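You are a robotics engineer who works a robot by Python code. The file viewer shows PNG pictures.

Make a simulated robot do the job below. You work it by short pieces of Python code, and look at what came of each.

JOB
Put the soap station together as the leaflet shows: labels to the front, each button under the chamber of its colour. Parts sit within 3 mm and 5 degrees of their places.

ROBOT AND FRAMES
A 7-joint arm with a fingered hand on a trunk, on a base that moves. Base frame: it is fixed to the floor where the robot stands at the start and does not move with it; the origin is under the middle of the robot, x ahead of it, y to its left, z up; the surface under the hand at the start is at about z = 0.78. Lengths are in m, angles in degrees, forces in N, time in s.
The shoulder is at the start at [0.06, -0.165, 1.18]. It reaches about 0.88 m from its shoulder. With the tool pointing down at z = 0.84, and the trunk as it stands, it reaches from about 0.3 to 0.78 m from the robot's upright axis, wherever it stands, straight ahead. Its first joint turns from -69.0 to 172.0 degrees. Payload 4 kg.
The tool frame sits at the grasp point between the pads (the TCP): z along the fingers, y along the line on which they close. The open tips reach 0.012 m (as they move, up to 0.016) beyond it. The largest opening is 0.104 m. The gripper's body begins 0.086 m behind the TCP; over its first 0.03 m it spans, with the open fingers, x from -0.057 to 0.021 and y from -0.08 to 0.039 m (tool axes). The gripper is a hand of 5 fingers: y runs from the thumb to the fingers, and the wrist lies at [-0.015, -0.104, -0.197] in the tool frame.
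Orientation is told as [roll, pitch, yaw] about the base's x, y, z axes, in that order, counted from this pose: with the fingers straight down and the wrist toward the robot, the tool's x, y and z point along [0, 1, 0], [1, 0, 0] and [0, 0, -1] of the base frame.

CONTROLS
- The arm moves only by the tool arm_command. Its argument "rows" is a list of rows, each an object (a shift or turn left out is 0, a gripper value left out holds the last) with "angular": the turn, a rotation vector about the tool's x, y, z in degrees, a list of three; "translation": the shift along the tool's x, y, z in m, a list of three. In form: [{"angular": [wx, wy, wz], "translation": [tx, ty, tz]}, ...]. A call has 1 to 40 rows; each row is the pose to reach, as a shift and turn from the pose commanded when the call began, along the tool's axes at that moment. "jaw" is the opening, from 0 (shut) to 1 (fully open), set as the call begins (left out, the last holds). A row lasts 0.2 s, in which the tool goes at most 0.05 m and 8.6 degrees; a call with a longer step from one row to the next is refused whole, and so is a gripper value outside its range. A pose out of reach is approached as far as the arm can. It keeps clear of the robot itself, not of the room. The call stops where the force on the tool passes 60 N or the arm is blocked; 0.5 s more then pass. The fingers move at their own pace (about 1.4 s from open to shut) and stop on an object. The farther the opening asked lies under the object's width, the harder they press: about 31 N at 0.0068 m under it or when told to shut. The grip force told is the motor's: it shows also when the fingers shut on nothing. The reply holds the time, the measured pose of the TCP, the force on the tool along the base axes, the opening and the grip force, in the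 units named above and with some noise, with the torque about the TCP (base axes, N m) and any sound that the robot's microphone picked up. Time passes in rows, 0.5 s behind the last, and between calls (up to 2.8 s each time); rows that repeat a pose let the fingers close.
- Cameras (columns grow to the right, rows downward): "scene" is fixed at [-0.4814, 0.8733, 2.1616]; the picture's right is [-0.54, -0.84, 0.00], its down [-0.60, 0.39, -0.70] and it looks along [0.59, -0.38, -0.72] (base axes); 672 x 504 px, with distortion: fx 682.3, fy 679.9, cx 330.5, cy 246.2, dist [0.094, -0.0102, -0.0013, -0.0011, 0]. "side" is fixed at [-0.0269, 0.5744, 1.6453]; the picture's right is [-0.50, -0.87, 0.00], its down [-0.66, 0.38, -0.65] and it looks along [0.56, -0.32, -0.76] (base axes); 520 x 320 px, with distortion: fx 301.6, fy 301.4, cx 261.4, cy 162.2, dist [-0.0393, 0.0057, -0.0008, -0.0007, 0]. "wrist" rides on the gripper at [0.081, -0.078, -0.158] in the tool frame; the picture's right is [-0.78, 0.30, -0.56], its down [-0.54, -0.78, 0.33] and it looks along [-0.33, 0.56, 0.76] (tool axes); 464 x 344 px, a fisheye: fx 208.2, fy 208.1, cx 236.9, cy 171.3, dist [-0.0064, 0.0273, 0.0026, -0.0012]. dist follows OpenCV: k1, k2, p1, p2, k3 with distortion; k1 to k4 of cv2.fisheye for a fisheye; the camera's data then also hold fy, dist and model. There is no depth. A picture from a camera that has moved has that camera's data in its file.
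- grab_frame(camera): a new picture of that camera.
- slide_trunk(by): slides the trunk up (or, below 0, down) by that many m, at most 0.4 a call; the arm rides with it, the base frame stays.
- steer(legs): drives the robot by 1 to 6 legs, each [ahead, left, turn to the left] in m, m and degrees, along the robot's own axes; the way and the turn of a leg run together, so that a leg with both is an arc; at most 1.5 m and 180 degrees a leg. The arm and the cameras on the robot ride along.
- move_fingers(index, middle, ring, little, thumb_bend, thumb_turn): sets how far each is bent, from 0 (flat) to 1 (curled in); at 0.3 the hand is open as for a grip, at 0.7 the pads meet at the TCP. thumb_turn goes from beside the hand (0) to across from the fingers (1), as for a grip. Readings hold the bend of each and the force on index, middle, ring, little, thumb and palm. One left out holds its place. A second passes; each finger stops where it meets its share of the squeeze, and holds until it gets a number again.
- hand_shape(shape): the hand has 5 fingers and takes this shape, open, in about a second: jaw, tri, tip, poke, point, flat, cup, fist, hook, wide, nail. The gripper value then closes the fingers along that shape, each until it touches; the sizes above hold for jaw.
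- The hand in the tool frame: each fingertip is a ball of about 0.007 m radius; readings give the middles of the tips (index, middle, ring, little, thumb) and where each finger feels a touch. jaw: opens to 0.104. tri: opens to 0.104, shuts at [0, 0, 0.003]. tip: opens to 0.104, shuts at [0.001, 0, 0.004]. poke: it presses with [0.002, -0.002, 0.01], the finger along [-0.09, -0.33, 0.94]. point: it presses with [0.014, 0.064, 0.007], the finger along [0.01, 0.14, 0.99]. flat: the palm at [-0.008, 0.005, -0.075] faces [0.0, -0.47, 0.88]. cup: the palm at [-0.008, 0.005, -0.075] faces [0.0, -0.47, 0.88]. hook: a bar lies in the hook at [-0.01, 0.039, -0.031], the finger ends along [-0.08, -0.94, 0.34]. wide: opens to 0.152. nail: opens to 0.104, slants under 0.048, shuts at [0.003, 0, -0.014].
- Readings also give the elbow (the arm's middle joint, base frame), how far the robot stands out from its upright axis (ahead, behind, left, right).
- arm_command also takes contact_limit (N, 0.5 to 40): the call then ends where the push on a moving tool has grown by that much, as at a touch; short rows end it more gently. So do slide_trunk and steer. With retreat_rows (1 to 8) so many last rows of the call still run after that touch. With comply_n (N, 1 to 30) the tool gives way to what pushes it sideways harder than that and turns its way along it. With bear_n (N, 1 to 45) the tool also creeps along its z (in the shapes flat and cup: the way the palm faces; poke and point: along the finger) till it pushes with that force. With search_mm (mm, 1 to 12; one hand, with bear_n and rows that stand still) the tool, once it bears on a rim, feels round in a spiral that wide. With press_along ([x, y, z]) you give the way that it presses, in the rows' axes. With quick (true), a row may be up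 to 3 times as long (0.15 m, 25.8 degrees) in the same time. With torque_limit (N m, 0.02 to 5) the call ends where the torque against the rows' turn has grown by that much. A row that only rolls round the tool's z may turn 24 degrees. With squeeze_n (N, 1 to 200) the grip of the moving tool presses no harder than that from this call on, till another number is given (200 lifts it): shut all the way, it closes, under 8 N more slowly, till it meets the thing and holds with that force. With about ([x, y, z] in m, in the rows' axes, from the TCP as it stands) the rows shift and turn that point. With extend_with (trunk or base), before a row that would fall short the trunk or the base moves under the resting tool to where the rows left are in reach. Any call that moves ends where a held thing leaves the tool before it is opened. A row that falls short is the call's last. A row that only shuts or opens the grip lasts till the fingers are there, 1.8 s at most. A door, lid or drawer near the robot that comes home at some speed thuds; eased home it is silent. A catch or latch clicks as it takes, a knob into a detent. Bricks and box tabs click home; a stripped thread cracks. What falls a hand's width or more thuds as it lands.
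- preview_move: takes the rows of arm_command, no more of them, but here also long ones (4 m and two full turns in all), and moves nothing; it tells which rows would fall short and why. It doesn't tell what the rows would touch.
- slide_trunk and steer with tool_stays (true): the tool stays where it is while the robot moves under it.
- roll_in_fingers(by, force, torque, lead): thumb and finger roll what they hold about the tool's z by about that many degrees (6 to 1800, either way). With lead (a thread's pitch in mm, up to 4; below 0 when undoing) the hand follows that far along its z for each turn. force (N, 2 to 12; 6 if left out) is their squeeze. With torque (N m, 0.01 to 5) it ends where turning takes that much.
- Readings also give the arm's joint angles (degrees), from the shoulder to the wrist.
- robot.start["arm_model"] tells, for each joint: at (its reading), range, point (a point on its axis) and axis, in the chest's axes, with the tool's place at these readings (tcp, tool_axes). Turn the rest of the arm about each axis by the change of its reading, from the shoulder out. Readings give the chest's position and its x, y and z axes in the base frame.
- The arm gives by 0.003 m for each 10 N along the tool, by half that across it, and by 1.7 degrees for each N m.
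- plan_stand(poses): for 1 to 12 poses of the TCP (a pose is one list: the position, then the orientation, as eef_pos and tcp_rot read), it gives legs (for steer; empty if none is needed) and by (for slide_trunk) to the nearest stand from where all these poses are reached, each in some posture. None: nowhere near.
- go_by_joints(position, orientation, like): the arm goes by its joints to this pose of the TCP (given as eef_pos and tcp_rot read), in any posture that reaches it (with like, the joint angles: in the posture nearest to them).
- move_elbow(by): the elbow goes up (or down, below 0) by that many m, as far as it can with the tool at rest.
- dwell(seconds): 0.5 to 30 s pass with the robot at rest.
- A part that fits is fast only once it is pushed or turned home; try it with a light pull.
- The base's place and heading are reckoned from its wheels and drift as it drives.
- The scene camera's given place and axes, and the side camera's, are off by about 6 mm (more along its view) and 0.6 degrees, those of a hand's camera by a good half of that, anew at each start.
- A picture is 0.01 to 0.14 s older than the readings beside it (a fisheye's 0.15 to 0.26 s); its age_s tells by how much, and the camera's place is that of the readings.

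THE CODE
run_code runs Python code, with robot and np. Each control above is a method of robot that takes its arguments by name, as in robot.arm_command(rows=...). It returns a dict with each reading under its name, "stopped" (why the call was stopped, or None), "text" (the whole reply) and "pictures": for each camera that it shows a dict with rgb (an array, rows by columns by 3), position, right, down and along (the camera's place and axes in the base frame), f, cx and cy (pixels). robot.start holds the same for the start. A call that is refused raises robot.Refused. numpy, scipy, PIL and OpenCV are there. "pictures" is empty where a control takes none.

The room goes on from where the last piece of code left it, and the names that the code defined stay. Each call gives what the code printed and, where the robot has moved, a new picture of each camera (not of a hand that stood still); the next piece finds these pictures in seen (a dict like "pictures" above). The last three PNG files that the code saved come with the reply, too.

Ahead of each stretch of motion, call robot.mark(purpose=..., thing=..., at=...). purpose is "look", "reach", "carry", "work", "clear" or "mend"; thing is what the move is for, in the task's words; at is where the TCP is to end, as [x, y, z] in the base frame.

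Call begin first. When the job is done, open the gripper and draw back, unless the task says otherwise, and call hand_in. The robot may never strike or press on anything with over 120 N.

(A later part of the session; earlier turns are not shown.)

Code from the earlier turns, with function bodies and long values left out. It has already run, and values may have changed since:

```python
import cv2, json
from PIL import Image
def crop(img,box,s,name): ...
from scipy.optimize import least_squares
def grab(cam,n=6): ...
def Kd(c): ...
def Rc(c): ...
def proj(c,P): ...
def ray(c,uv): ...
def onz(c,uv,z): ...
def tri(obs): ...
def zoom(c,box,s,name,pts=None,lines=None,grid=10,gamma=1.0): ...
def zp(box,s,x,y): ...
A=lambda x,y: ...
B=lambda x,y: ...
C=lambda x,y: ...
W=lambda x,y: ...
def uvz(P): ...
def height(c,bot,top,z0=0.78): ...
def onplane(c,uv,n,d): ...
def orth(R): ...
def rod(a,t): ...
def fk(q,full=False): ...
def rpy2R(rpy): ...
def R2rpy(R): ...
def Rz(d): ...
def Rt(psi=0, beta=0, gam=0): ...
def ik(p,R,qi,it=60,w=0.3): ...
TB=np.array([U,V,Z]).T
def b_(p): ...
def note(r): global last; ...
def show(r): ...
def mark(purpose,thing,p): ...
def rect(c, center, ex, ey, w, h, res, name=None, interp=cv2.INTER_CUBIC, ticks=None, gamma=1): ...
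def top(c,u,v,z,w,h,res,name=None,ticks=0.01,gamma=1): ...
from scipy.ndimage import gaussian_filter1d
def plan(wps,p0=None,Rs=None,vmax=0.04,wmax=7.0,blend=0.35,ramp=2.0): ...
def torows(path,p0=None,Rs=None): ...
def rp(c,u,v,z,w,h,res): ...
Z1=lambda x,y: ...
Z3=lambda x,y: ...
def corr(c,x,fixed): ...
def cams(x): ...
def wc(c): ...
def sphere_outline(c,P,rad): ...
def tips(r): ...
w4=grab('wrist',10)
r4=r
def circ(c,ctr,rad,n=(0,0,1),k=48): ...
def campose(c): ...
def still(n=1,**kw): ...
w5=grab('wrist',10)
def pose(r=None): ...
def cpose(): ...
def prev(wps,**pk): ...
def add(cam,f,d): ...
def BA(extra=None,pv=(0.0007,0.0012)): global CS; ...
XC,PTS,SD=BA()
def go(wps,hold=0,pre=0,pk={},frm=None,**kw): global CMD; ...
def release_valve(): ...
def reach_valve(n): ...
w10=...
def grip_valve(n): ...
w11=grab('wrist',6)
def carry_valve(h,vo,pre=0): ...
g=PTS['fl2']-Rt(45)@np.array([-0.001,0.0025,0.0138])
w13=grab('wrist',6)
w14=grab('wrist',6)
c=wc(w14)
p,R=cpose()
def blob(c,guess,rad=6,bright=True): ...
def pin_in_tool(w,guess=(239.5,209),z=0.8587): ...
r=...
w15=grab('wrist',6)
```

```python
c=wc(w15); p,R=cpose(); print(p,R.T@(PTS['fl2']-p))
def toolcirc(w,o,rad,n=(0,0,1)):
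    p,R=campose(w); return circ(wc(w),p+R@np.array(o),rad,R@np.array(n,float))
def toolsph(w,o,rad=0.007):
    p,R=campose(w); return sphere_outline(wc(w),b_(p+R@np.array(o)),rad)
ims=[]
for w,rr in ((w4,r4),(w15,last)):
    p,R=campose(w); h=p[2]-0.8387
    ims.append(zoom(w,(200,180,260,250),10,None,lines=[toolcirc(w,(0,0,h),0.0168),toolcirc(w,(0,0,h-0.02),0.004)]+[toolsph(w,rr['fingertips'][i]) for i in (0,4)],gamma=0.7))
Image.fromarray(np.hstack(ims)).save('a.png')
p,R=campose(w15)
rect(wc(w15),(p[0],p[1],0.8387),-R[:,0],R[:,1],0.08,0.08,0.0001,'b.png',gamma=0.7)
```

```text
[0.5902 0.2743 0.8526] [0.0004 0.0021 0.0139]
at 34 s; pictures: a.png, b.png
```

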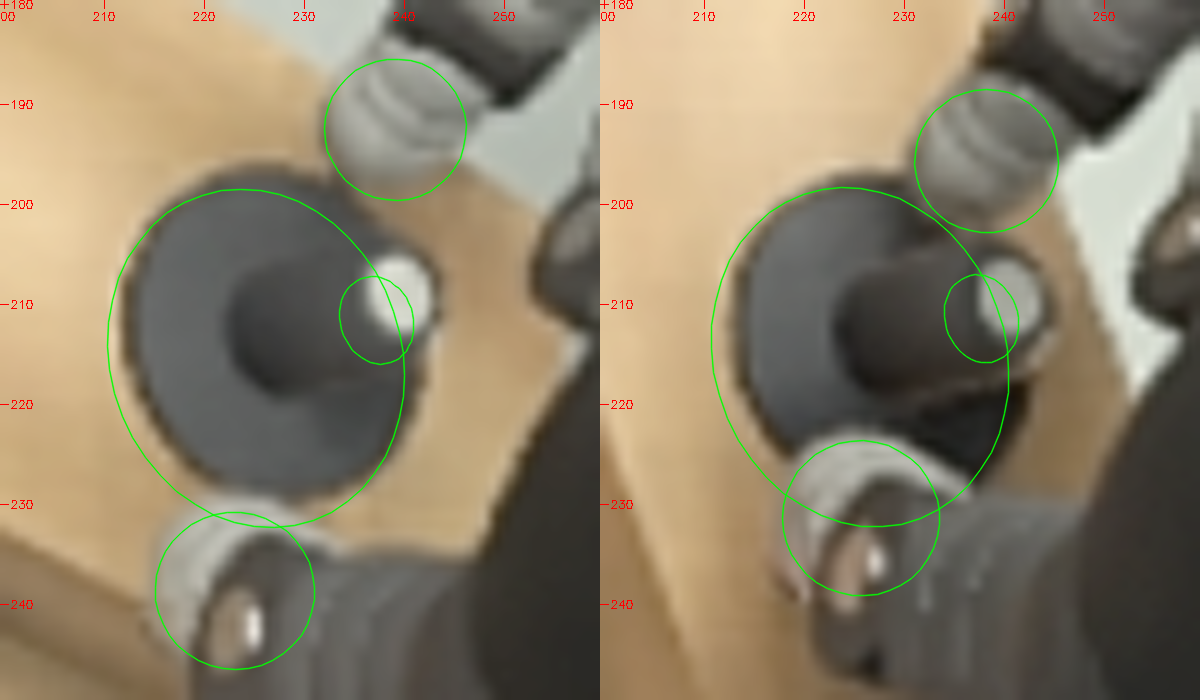

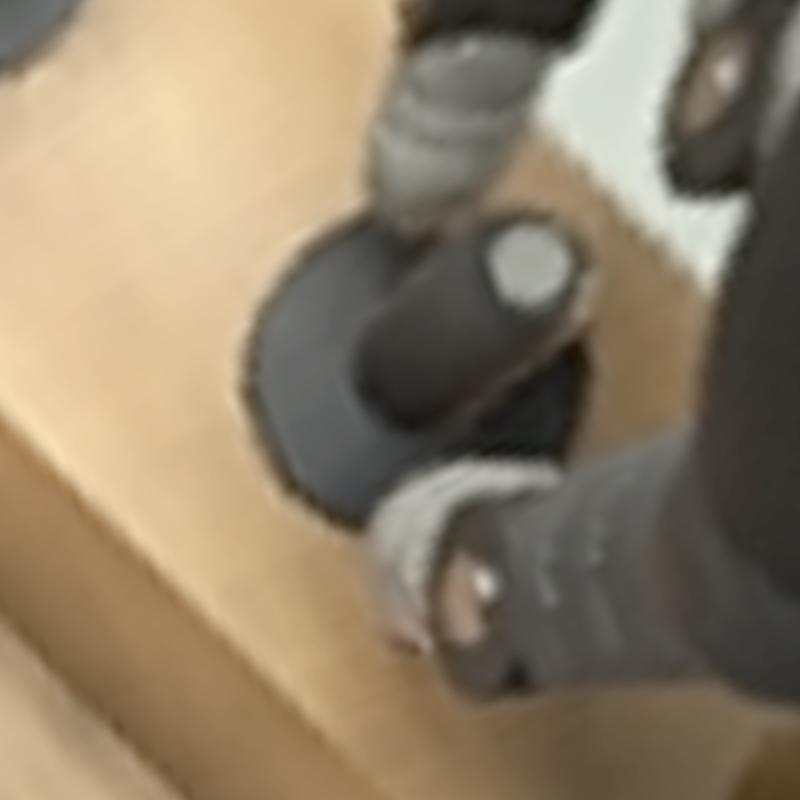

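```python
r=note(robot.arm_command(rows=[{'translation':[-0.0022,0.001,-0.0003],'angular':[0,0,0]}])); show(r)
def flange_in_tool(w,z=0.8387,guess=(0,0.002)):
    # circle fit to the visible (left) rim of the dark flange
    p,R=campose(w); c=wc(w); g=cv2.GaussianBlur(w['rgb'][:,:,0].astype(np.float32),(0,0),0.5)
    ctr=p+R@np.array([guess[0],guess[1],0]); ctr[2]=z; pts=[]
    rs=np.arange(0.012,0.0225,0.0002)
    for a in np.radians(np.r_[np.arange(-55,60,6)]):
        d=R[:,0]*np.cos(a)+R[:,1]*np.sin(a); d[2]=0
        uv=proj(c,(ctr+rs[:,None]*d)@TB.T).astype(np.float32); v=cv2.remap(g,uv[None,:,0],uv[None,:,1],cv2.INTER_CUBIC)[0]
        dv=np.gradient(gaussian_filter1d(v,2)); pts.append(ctr+rs[dv.argmax()]*d)
    pts=np.array(pts); s=least_squares(lambda x:np.linalg.norm(pts[:,:2]-x,axis=1)-0.0170,ctr[:2],loss='soft_l1',f_scale=0.0003)
    return R.T@(np.r_[s.x,z]-p)
w16=grab('wrist',6); print([flange_in_tool(w) for w in (w4,w5,w15,w16)],pin_in_tool(w16,(238,209)))
o=flange_in_tool(w16)
if abs(o[0])<0.0015:
    r=still(1,jaw=0,squeeze_n=10); print(r['fingertips']); w17=grab('wrist',6); print(flange_in_tool(w17))
```

```text
t 34.7 uvz [0.5932 0.2737 0.8526] rot [0.1, -0.2, 69.1] F [-0.1 -1.   0.1] T [0.0, 0.0, 0.04] gap 0.024 grip 0.0 stop None
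  q [59.9, 6.5, -75.1, 87.3, 40.0, -66.0, 32.5] ff [0.0, 0.0, 0.0, 0.0, 0.0, 0.1] bend [0.6, 0.93, 0.95, 0.96, 0.61, 1.0]
   joints allow a turn about the tool's z of: [100.0, -100.0]
[array([-0.0005,  0.0026,  0.0146]), array([-0.0009,  0.002 ,  0.0145]), array([-0.0013,  0.0022,  0.0139]), array([0.0014, 0.0005, 0.014 ])] [ 0.0008  0.0014 -0.006 ]
t 35.8 uvz [0.593  0.2739 0.8525] rot [0.1, -0.2, 69.1] F [ 0.1 -0.5  0.4] T [0.01, 0.01, 0.02] gap 0.0098 grip 10.0 stop None
  q [59.9, 6.5, -75.1, 87.3, 39.9, -66.1, 32.5] ff [7.9, 0.0, 0.0, 0.1, 7.9, 0.0] bend [0.67, 0.94, 0.96, 0.97, 0.66, 1.0]
   mean force: [-0.19, 0.26, 0.2] | touch: [[0.0012, 0.0058, 0.0035], -, -, -, [0.0005, -0.0082, 0.0022]] | joints allow a turn about the tool's z of: [100.0, -100.0]
[[0.0009, 0.0109, 0.0036], [-0.0089, -0.0049, -0.0485], [-0.0246, -0.0071, -0.0574], [-0.036, -0.0074, -0.0622], [-0.0001, -0.0134, 0.0027]]
[ 0.0025 -0.0014  0.0139]
at 36 s; pictures: scene, wrist, side
```

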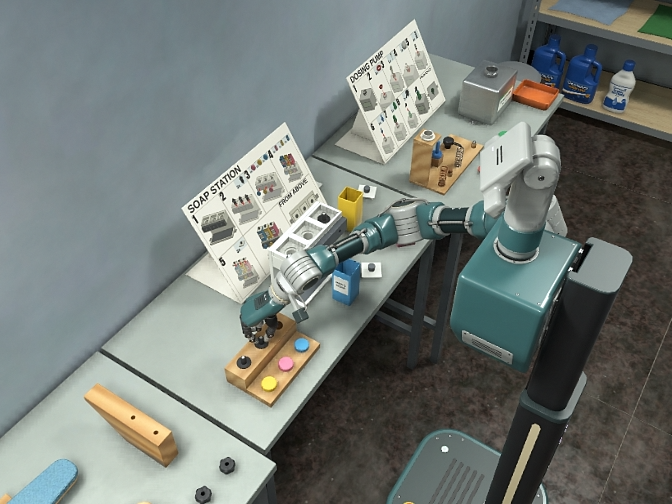

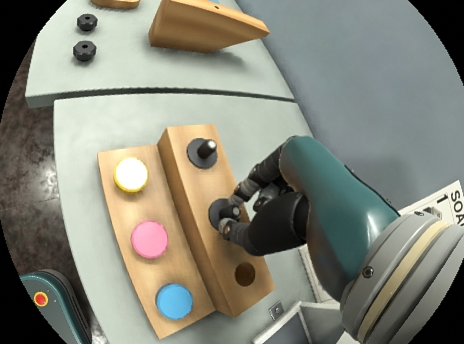

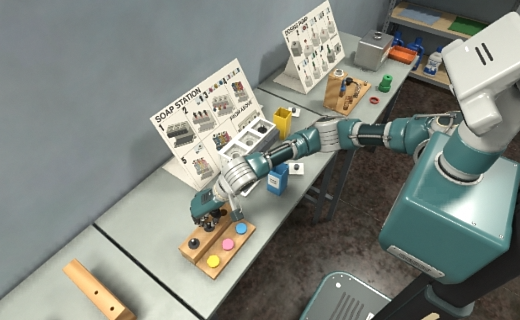

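```python
vo=np.array([0.0014,-0.0012,0.014])
def carry_valve(h,vo,pre=0):
    p,R=cpose(); tgt=PTS[h]+[0,0,0.003]-Rt(45)@vo
    mark('carry','valve',tgt)
    return go([(p+[0,0,0.065],Rt(45),0.016),((0.60,min(p[1],0.22),1.035),Rt(45)),((tgt[0],tgt[1]+0.015,1.035),Rt(45)),(tgt+[0,0,0.062],Rt(45),0.02)],pre=pre,hold=1)
r=carry_valve('h2',vo); print(r['fingertips']); w18=grab('wrist',6); c=wc(w18); p,R=cpose(); sc=grab('scene',4)
zoom(w18,(170,160,280,265),9,'b.png',lines=[circ(c,p+R@vo,0.017,R[:,2]),circ(c,p+R@(vo-[0,0,0.02]),0.004,R[:,2]),circ(c,p+R@(vo+[0,0,0.037]),0.011,R[:,2]),circ(c,PTS['h2'],0.012)],gamma=0.7)
zoom(sc,(275,185,345,255),12,'c.png',gamma=0.8,lines=[proj(CS['sc'],np.array([PTS['h2'],PTS['h2']+[0,0,0.1]])@TB.T)])
```

```text
t 40.2 uvz [ 0.6526 -0.0079  1.0039] rot [-0.1, 0.2, 69.5] F [-0.9 -0.1 -0.3] T [0.01, -0.01, -0.01] gap 0.0098 grip 9.6 stop None
  q [66.8, 40.8, -53.6, 98.9, 71.9, -75.7, 4.0] ff [9.5, 0.1, 0.0, 0.1, 9.7, 0.0] bend [0.66, 1.0, 1.0, 1.0, 0.66, 1.0]
   touch: [[0.0011, 0.0067, 0.0047], -, -, -, [-0.0006, -0.0062, 0.0028]] | joints allow a turn about the tool's z of: [180.0, -150.0]
   cam pose [ 0.6539 -0.0075  1.0045] err mm [ 1.2  1.1 -0.1] rot err [-0.22  0.1   0.18]
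[[0.0009, 0.0109, 0.0036], [-0.0096, -0.0015, -0.0578], [-0.0248, -0.0055, -0.0653], [-0.037, -0.0047, -0.0716], [-0.0002, -0.0113, 0.0017]]
at 40 s; pictures: scene, wrist, side, b.png, c.png
```

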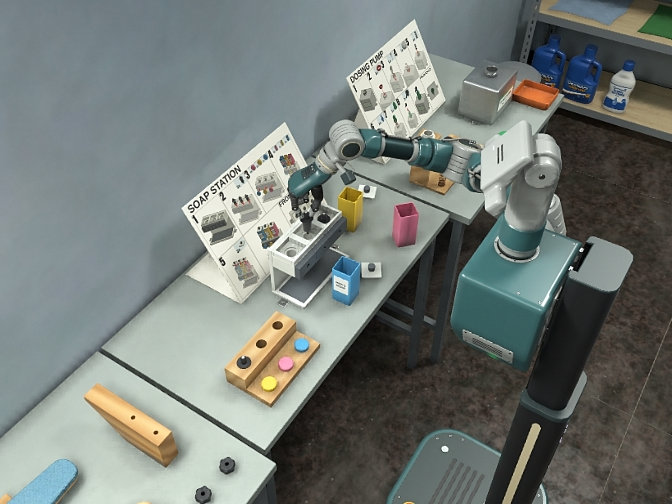

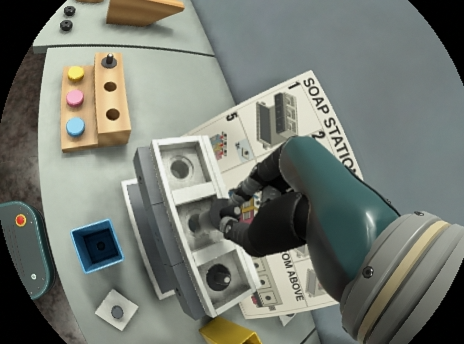

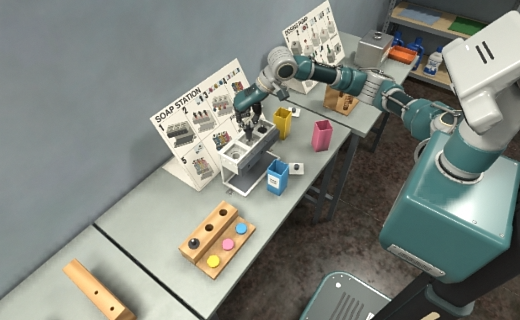

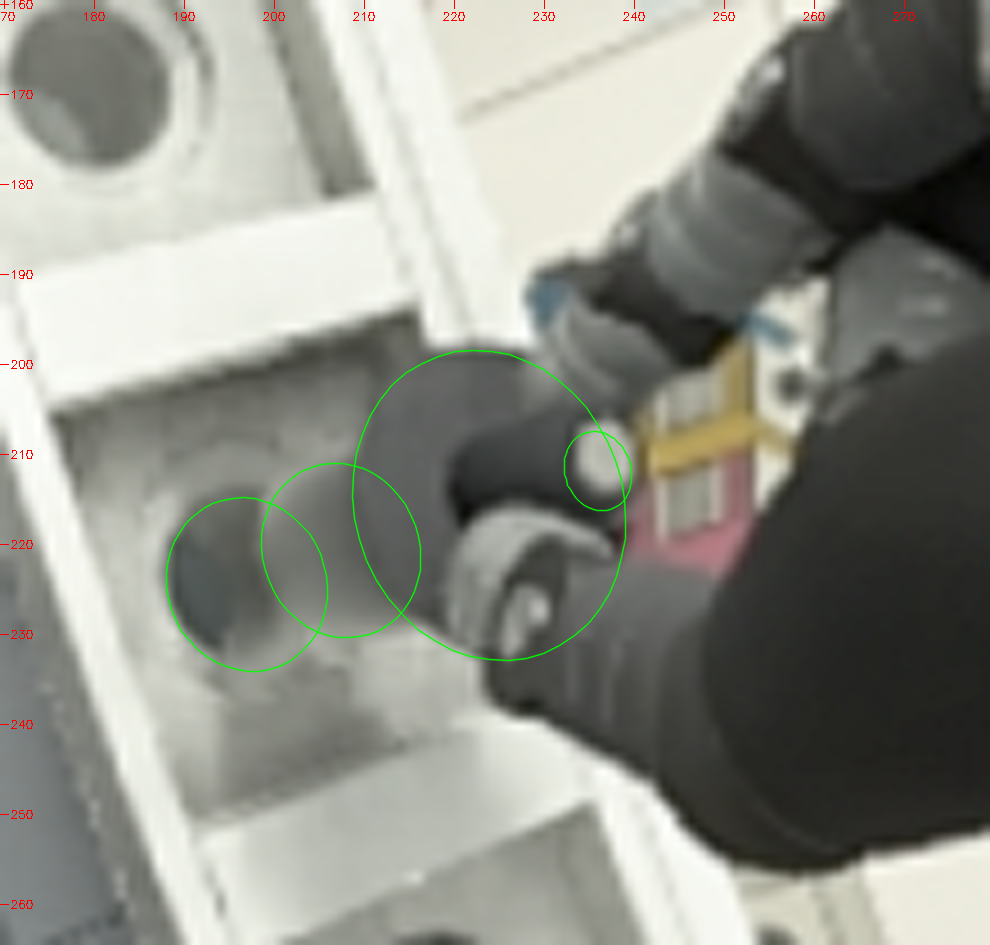

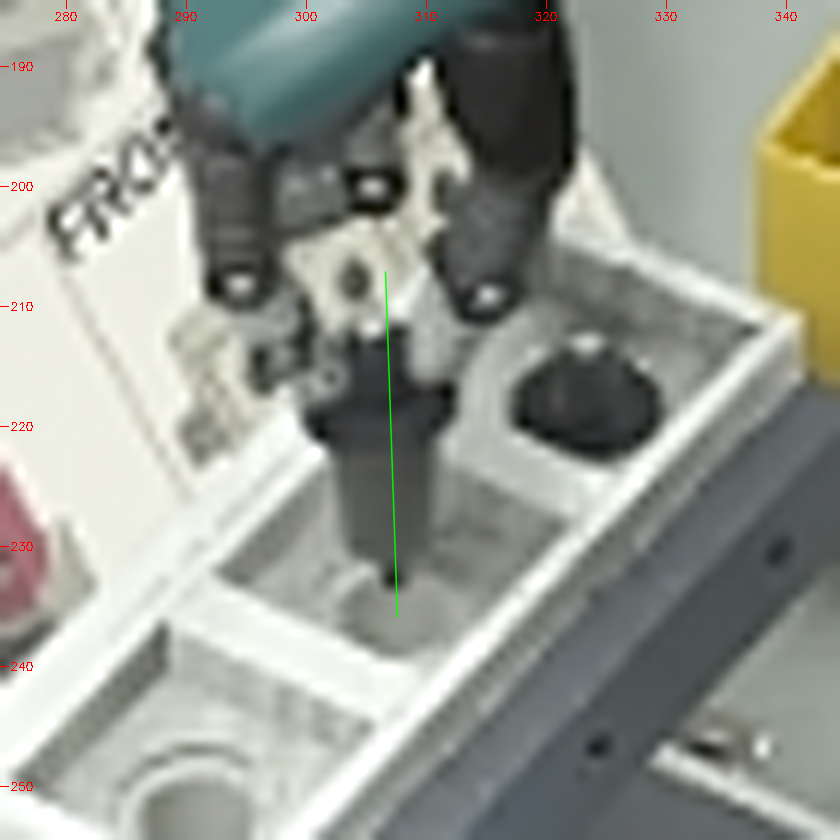

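```python
vo=np.array([0.001,0.0,0.014])
def seat_valve(h,vo):
    tgt=PTS[h]+[0,0,0.003]-Rt(45)@vo
    mark('carry','valve',tgt)
    return go([(tgt+[0,0,0.048],Rt(45),0.005),(tgt+[0,0,-0.0045],Rt(45),0.005)],pk=dict(ramp=1),contact_limit=7)
r=seat_valve('h2',vo); w19=grab('wrist',6); c=wc(w19)
zoom(w19,(170,150,300,280),8,'a.png',gamma=0.8,lines=[circ(c,PTS['h2']+[0,0,0.003],0.017),circ(c,PTS['h2']+[0,0,0.023],0.004)])
```

```text
t 43.5 uvz [ 0.6502 -0.0102  0.9416] rot [-0.2, -0.6, 69.6] F [ 2.8 -0.7  5.3] T [0.09, -0.02, 0.01] gap 0.0097 grip 10.2 stop None
  q [59.6, 42.0, -55.0, 99.5, 67.6, -68.5, 2.5] ff [13.5, 0.0, 0.0, 0.0, 8.9, 0.0] bend [0.66, 1.0, 1.0, 1.0, 0.66, 1.0]
   touch: [[0.0013, 0.0082, 0.0054], -, -, -, [0.0005, -0.007, 0.0032]] | joints allow a turn about the tool's z of: [170.0, -160.0]
   cam pose [ 0.6505 -0.0106  0.9419] err mm [-1.1 -1.5  3.8] rot err [ 0.28 -0.56  0.2 ]
at 44 s; pictures: scene, wrist, side, a.png
```

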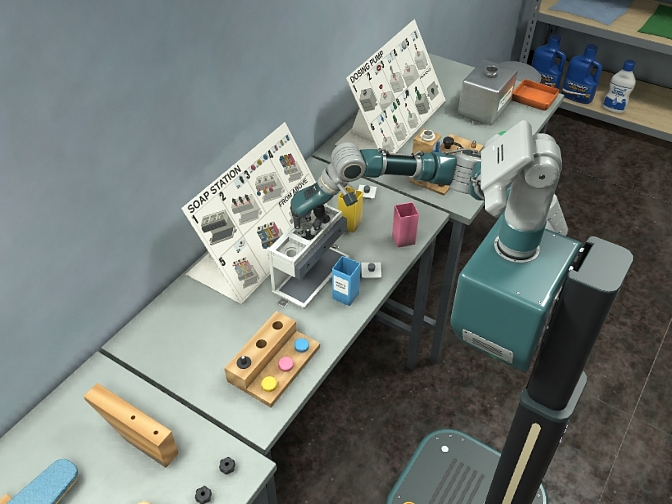

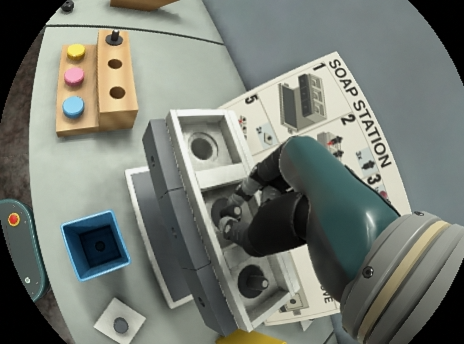

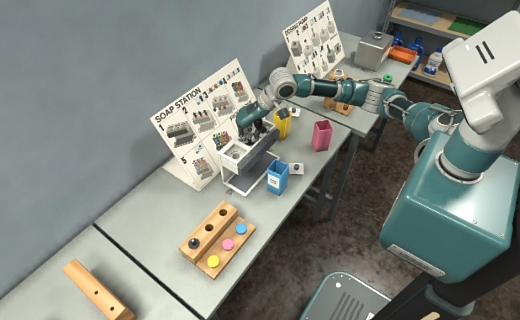

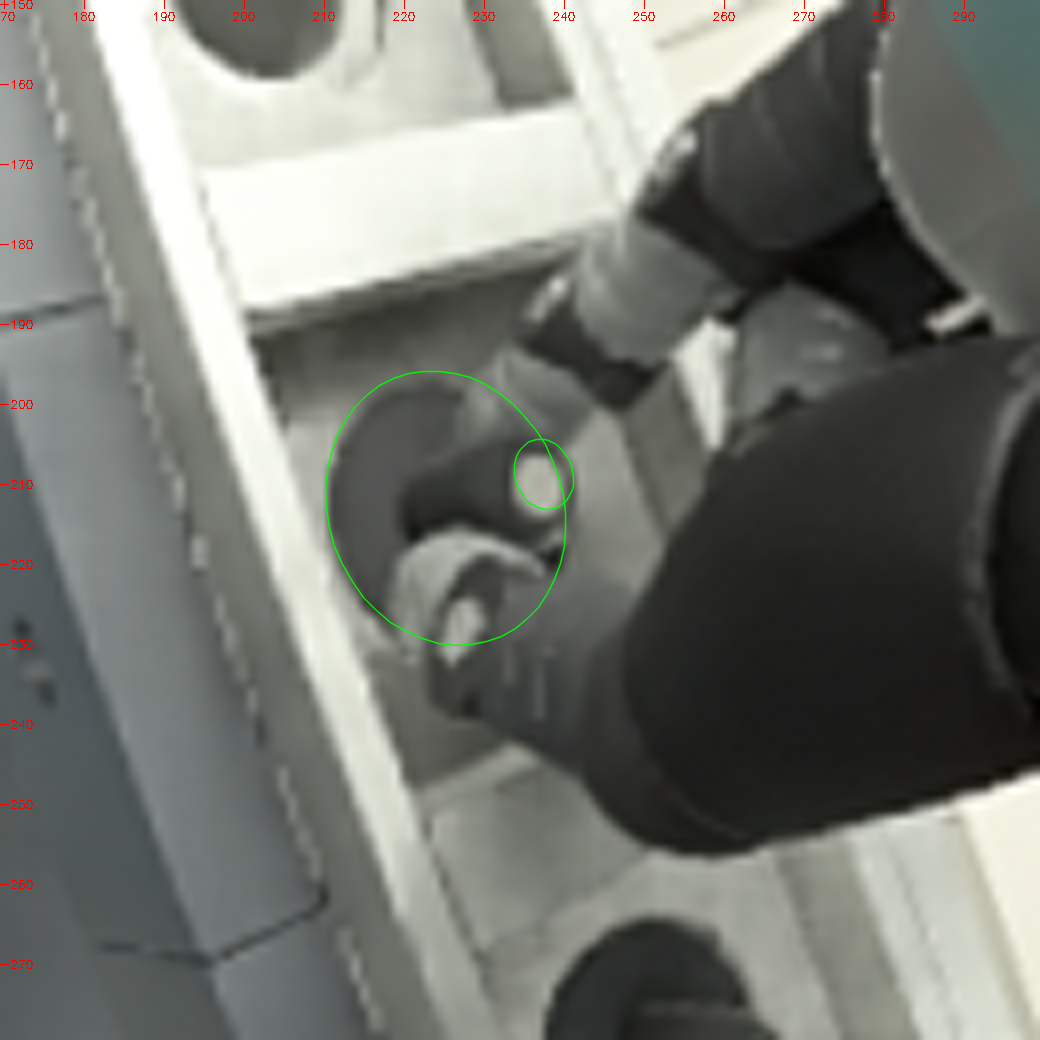

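```python
r=release_valve(); w20=grab('wrist',6); c=wc(w20)
zoom(w20,(150,150,290,300),7,'a.png',gamma=0.8,lines=[circ(c,PTS[h]+[0,0,0.003],0.017) for h in('h2','h3')]+[circ(c,PTS[h]+[0,0,0.023],0.004) for h in('h2','h3')])
VO=np.array([0.0004,0.0005,0.014]); g=PTS['fl3']-Rt(45)@VO
mark('reach','valve',g)
r=go([((0.62,0.17,0.99),Rt(45)),(g+[0,-0.005,0.06],Rt(45)),(g+[0,0,0.025],Rt(45),0.02)],jaw=0.29,hold=1)
w21=grab('wrist',6); c=wc(w21); p,R=cpose()
print(uvz(onz(c,blob(w21,proj(c,b_(PTS['pin3']))[0],5),0.8587)),PTS['pin3'])
zoom(w21,(180,165,270,265),10,'b.png',lines=[circ(c,PTS['fl3'],0.017),circ(c,PTS['pin3'],0.004)],gamma=0.7)
```

```text
t 46.9 uvz [ 0.6483 -0.0117  0.9806] rot [-0.1, -0.6, 69.6] F [0.2 0.5 0.5] T [-0.03, 0.02, 0.0] gap 0.0205 grip 0.0 stop None
  q [63.0, 42.1, -53.3, 100.4, 70.1, -72.6, 3.5] ff [0.0, 0.1, 0.0, 0.0, 0.1, 0.1] bend [0.61, 0.93, 0.95, 0.96, 0.62, 1.0]
   joints allow a turn about the tool's z of: [170.0, -160.0]
   cam pose [ 0.6484 -0.0102  0.9801] err mm [-2.  -0.   0.1] rot err [ 0.16  0.07 -0.03]
t 50.6 uvz [0.5928 0.3419 0.8779] rot [-0.2, -0.1, 69.5] F [-0.1  0.5 -0.3] T [0.02, 0.0, 0.05] gap 0.0304 grip 0.0 stop None
  q [70.4, -3.3, -83.9, 77.2, 46.7, -62.2, 39.0] ff [0.0, 0.0, 0.0, 0.0, 0.1, 0.1] bend [0.58, 0.93, 0.95, 0.96, 0.58, 1.0]
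   joints allow a turn about the tool's z of: [70.0, -80.0]
   cam pose [0.594  0.3412 0.8792] err mm [2.6 0.8 1.5] rot err [-0.   -0.29  0.06]
[[0.5933 0.3412 0.8587]] [0.5915 0.3413 0.8587]
at 51 s; pictures: scene, wrist, side, a.png, b.png
```

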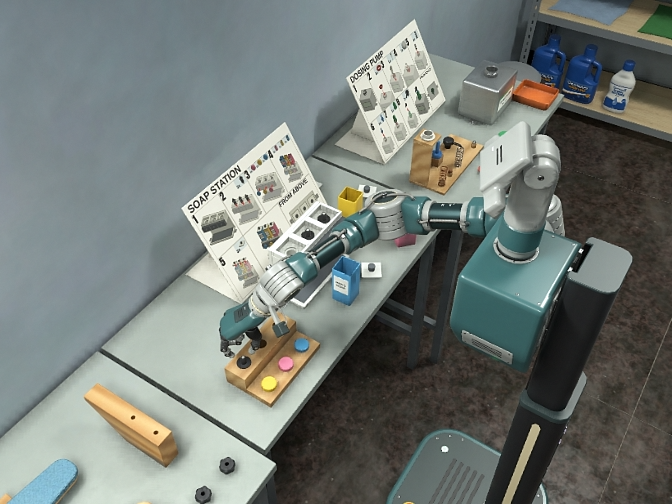

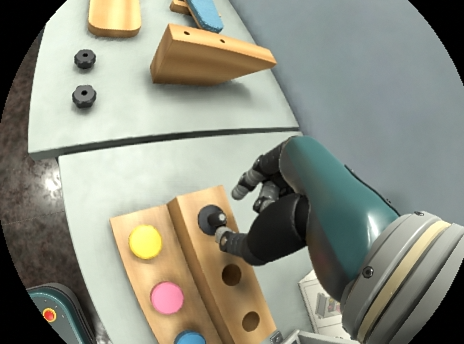

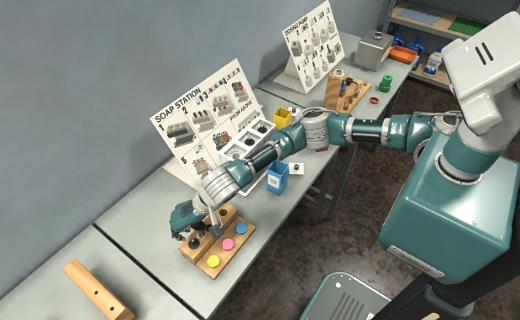

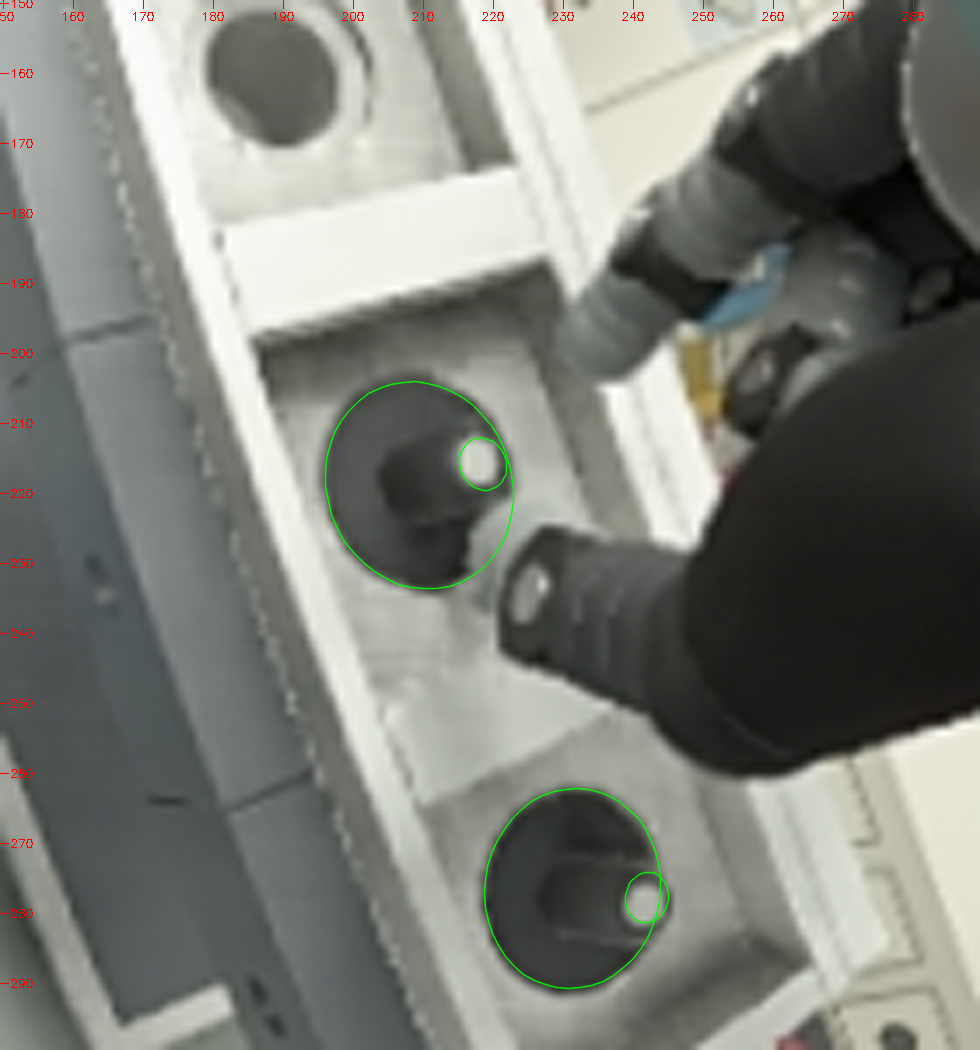

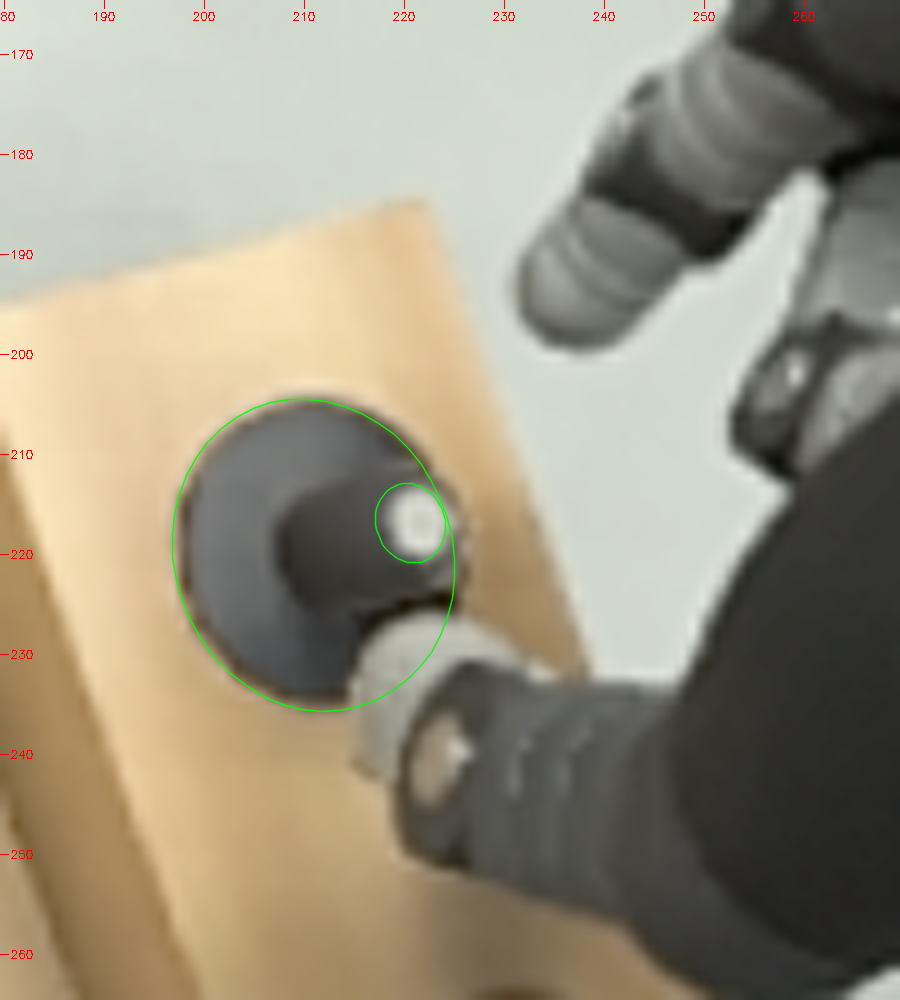

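```python
g=np.array([0.5927,0.3413,0.8387])-Rt(45)@VO
mark('reach','valve',g)
r=go([(g,Rt(45),0.012)],pk=dict(ramp=1.5))
w22=grab('wrist',6); o=flange_in_tool(w22,guess=(0,0)); print(o,pin_in_tool(w22,(238,210)))
if abs(o[0]-0.001)<0.0014 and abs(o[1])<0.0025:
    r=still(1,jaw=0,squeeze_n=10); print(r['fingertips']); w23=grab('wrist',6); print(flange_in_tool(w23,guess=(0,0)))
```

```text
t 51.7 uvz [0.5908 0.3401 0.8506] rot [-0.3, -0.1, 69.5] F [-0.1 -0.3 -0.6] T [0.03, 0.03, -0.06] gap 0.0304 grip 0.2 stop None
  q [70.7, -3.0, -88.7, 76.2, 46.8, -57.9, 41.6] ff [0.1, 0.1, 0.0, 0.1, 0.0, 0.0] bend [0.58, 0.93, 0.95, 0.96, 0.58, 1.0]
   joints allow a turn about the tool's z of: [70.0, -80.0]
   cam pose [0.5922 0.3409 0.8515] err mm [-0.4  0.3 -1.2] rot err [-0.05 -0.17  0.19]
[ 0.0025 -0.0004  0.0128] [ 0.0022  0.0003 -0.0072]
at 52 s; pictures: scene, wrist, side
```

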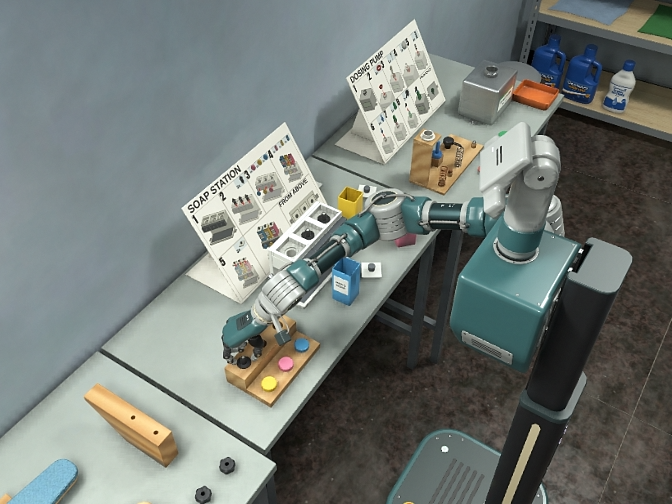

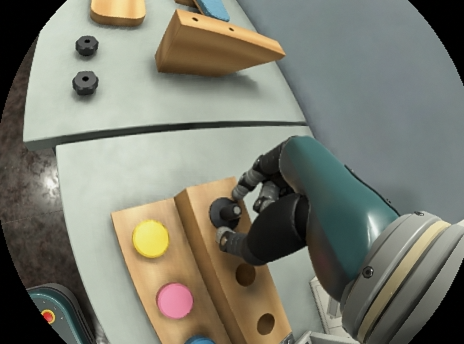

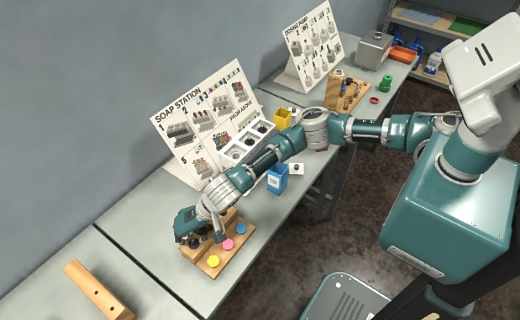

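```python
r=still(1,jaw=0,squeeze_n=10); ft=np.array(r['fingertips']); print(ft[[0,4]]); w23=grab('wrist',6); o=flange_in_tool(w23,guess=(0,0)); print(o,pin_in_tool(w23,(238,210)))
if abs(ft[0,0]-ft[4,0])<0.003 and r['finger_gap']>0.009 and r['finger forces'][0]>6:
    vo=np.array([0.0015,0.0,0.0135])
    r=carry_valve('h1',vo); print(r['fingertips']); w24=grab('wrist',6); c=wc(w24); p,R=cpose(); sc=grab('scene',4)
    zoom(w24,(170,160,280,265),9,'b.png',lines=[circ(c,p+R@vo,0.017,R[:,2]),circ(c,p+R@(vo-[0,0,0.02]),0.004,R[:,2]),circ(c,p+R@(vo+[0,0,0.037]),0.011,R[:,2]),circ(c,PTS['h1'],0.012)],gamma=0.7)
    zoom(sc,(260,200,330,270),12,'c.png',gamma=0.8,lines=[proj(CS['sc'],np.array([PTS['h1'],PTS['h1']+[0,0,0.1]])@TB.T)])
```

```text
t 53.4 uvz [0.5924 0.3401 0.8512] rot [-0.2, 0.0, 69.5] F [ 2.6  2.4 -0.1] T [0.08, -0.03, -0.01] gap 0.0095 grip 10.0 stop None
  q [70.7, -3.1, -88.6, 76.0, 47.0, -58.0, 41.5] ff [11.6, 0.0, 0.1, 0.1, 7.8, 0.0] bend [0.63, 0.96, 0.99, 1.0, 0.65, 1.0]
   mean force: [0.84, 0.81, 0.4] | touch: [[0.0019, 0.0156, 0.0129], -, -, -, [0.0005, -0.0163, 0.0114]] | joints allow a turn about the tool's z of: [70.0, -80.0]
[[ 0.0008  0.0136  0.0052]
 [-0.0007 -0.0151  0.002 ]]
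[ 0.0017 -0.0015  0.0132] [ 0.0011 -0.0007 -0.0068]
t 55.7 uvz [0.5968 0.2661 0.9876] rot [0.0, 0.1, 69.4] F [-1.2 -1.2 -0.4] T [-0.02, 0.01, 0.02] gap 0.0003 grip 3.5 stop stopped in row 10: the held thing left the tool; the commanded pose is now the measured one
  q [81.5, 9.3, -79.1, 92.2, 59.4, -69.9, 38.5] ff [0.0, 0.0, 0.1, 0.1, 0.1, 0.1] bend [0.68, 0.93, 0.95, 0.96, 0.7, 1.0]
   joints allow a turn about the tool's z of: [110.0, -110.0] | heard: thud | stopped in row 10: the held thing left the tool; the commanded pose is now the measured one
   cam pose [0.5962 0.2644 0.9877] err mm [-55.9 202.3 -16.2] rot err [-0.03  0.04  0.06]
[[0.0007, 0.0059, 0.0041], [-0.0087, -0.003, -0.0476], [-0.0235, -0.0068, -0.0565], [-0.0363, -0.0084, -0.0624], [-0.0003, -0.0091, 0.0035]]
at 56 s; pictures: scene, wrist, side, b.png, c.png
```

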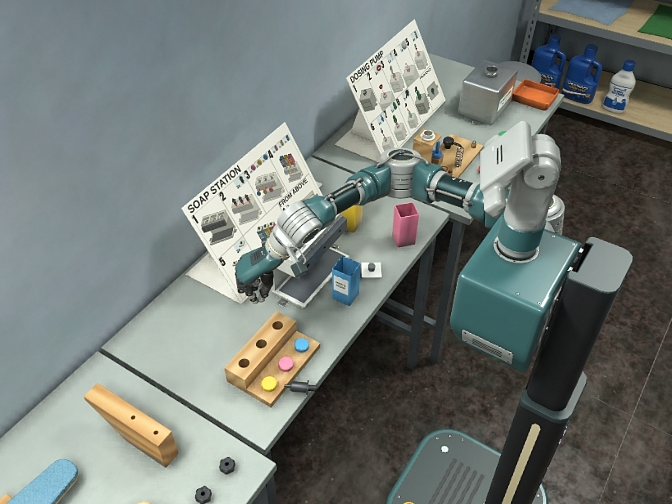

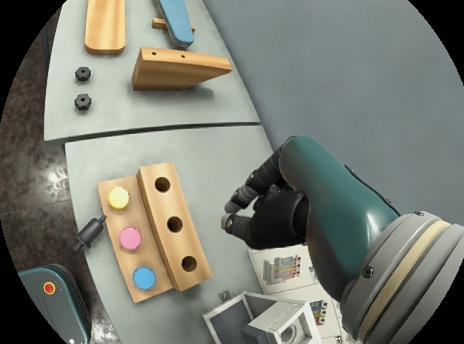

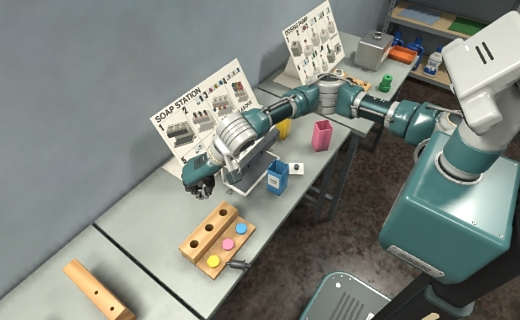

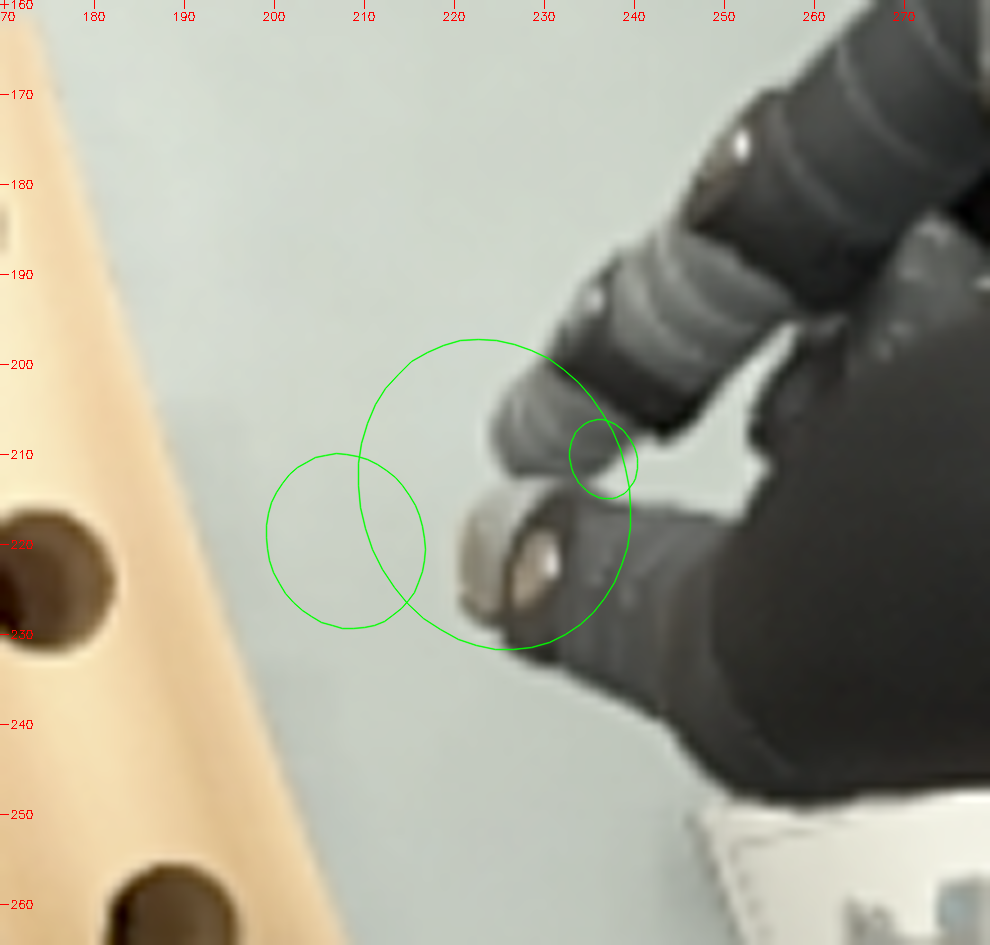

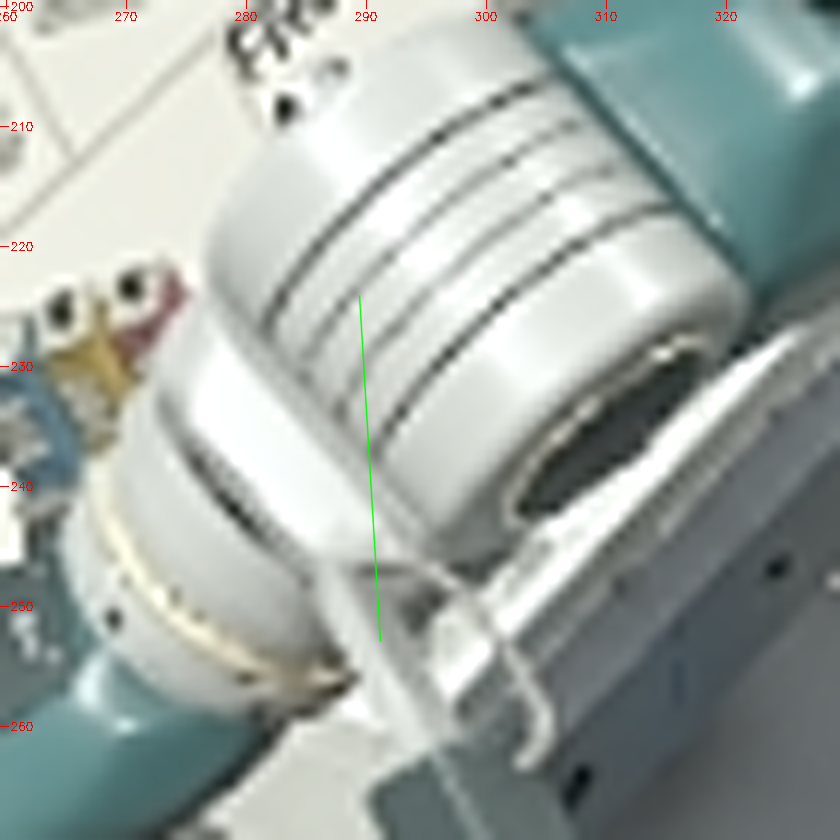

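```python
sc=grab('scene',4); w25=grab('wrist',6); sd=grab('side',4)
Image.fromarray(cv2.resize(sc['rgb'],None,fx=2,fy=2,interpolation=cv2.INTER_CUBIC)).save('a.png')
zoom(w25,(0,140,220,344),5,'b.png',gamma=0.7,grid=20)
zoom(sd,(170,190,420,320),5,'c.png',gamma=0.7,grid=20)
```

```text
at 56 s; pictures: a.png, b.png, c.png
```

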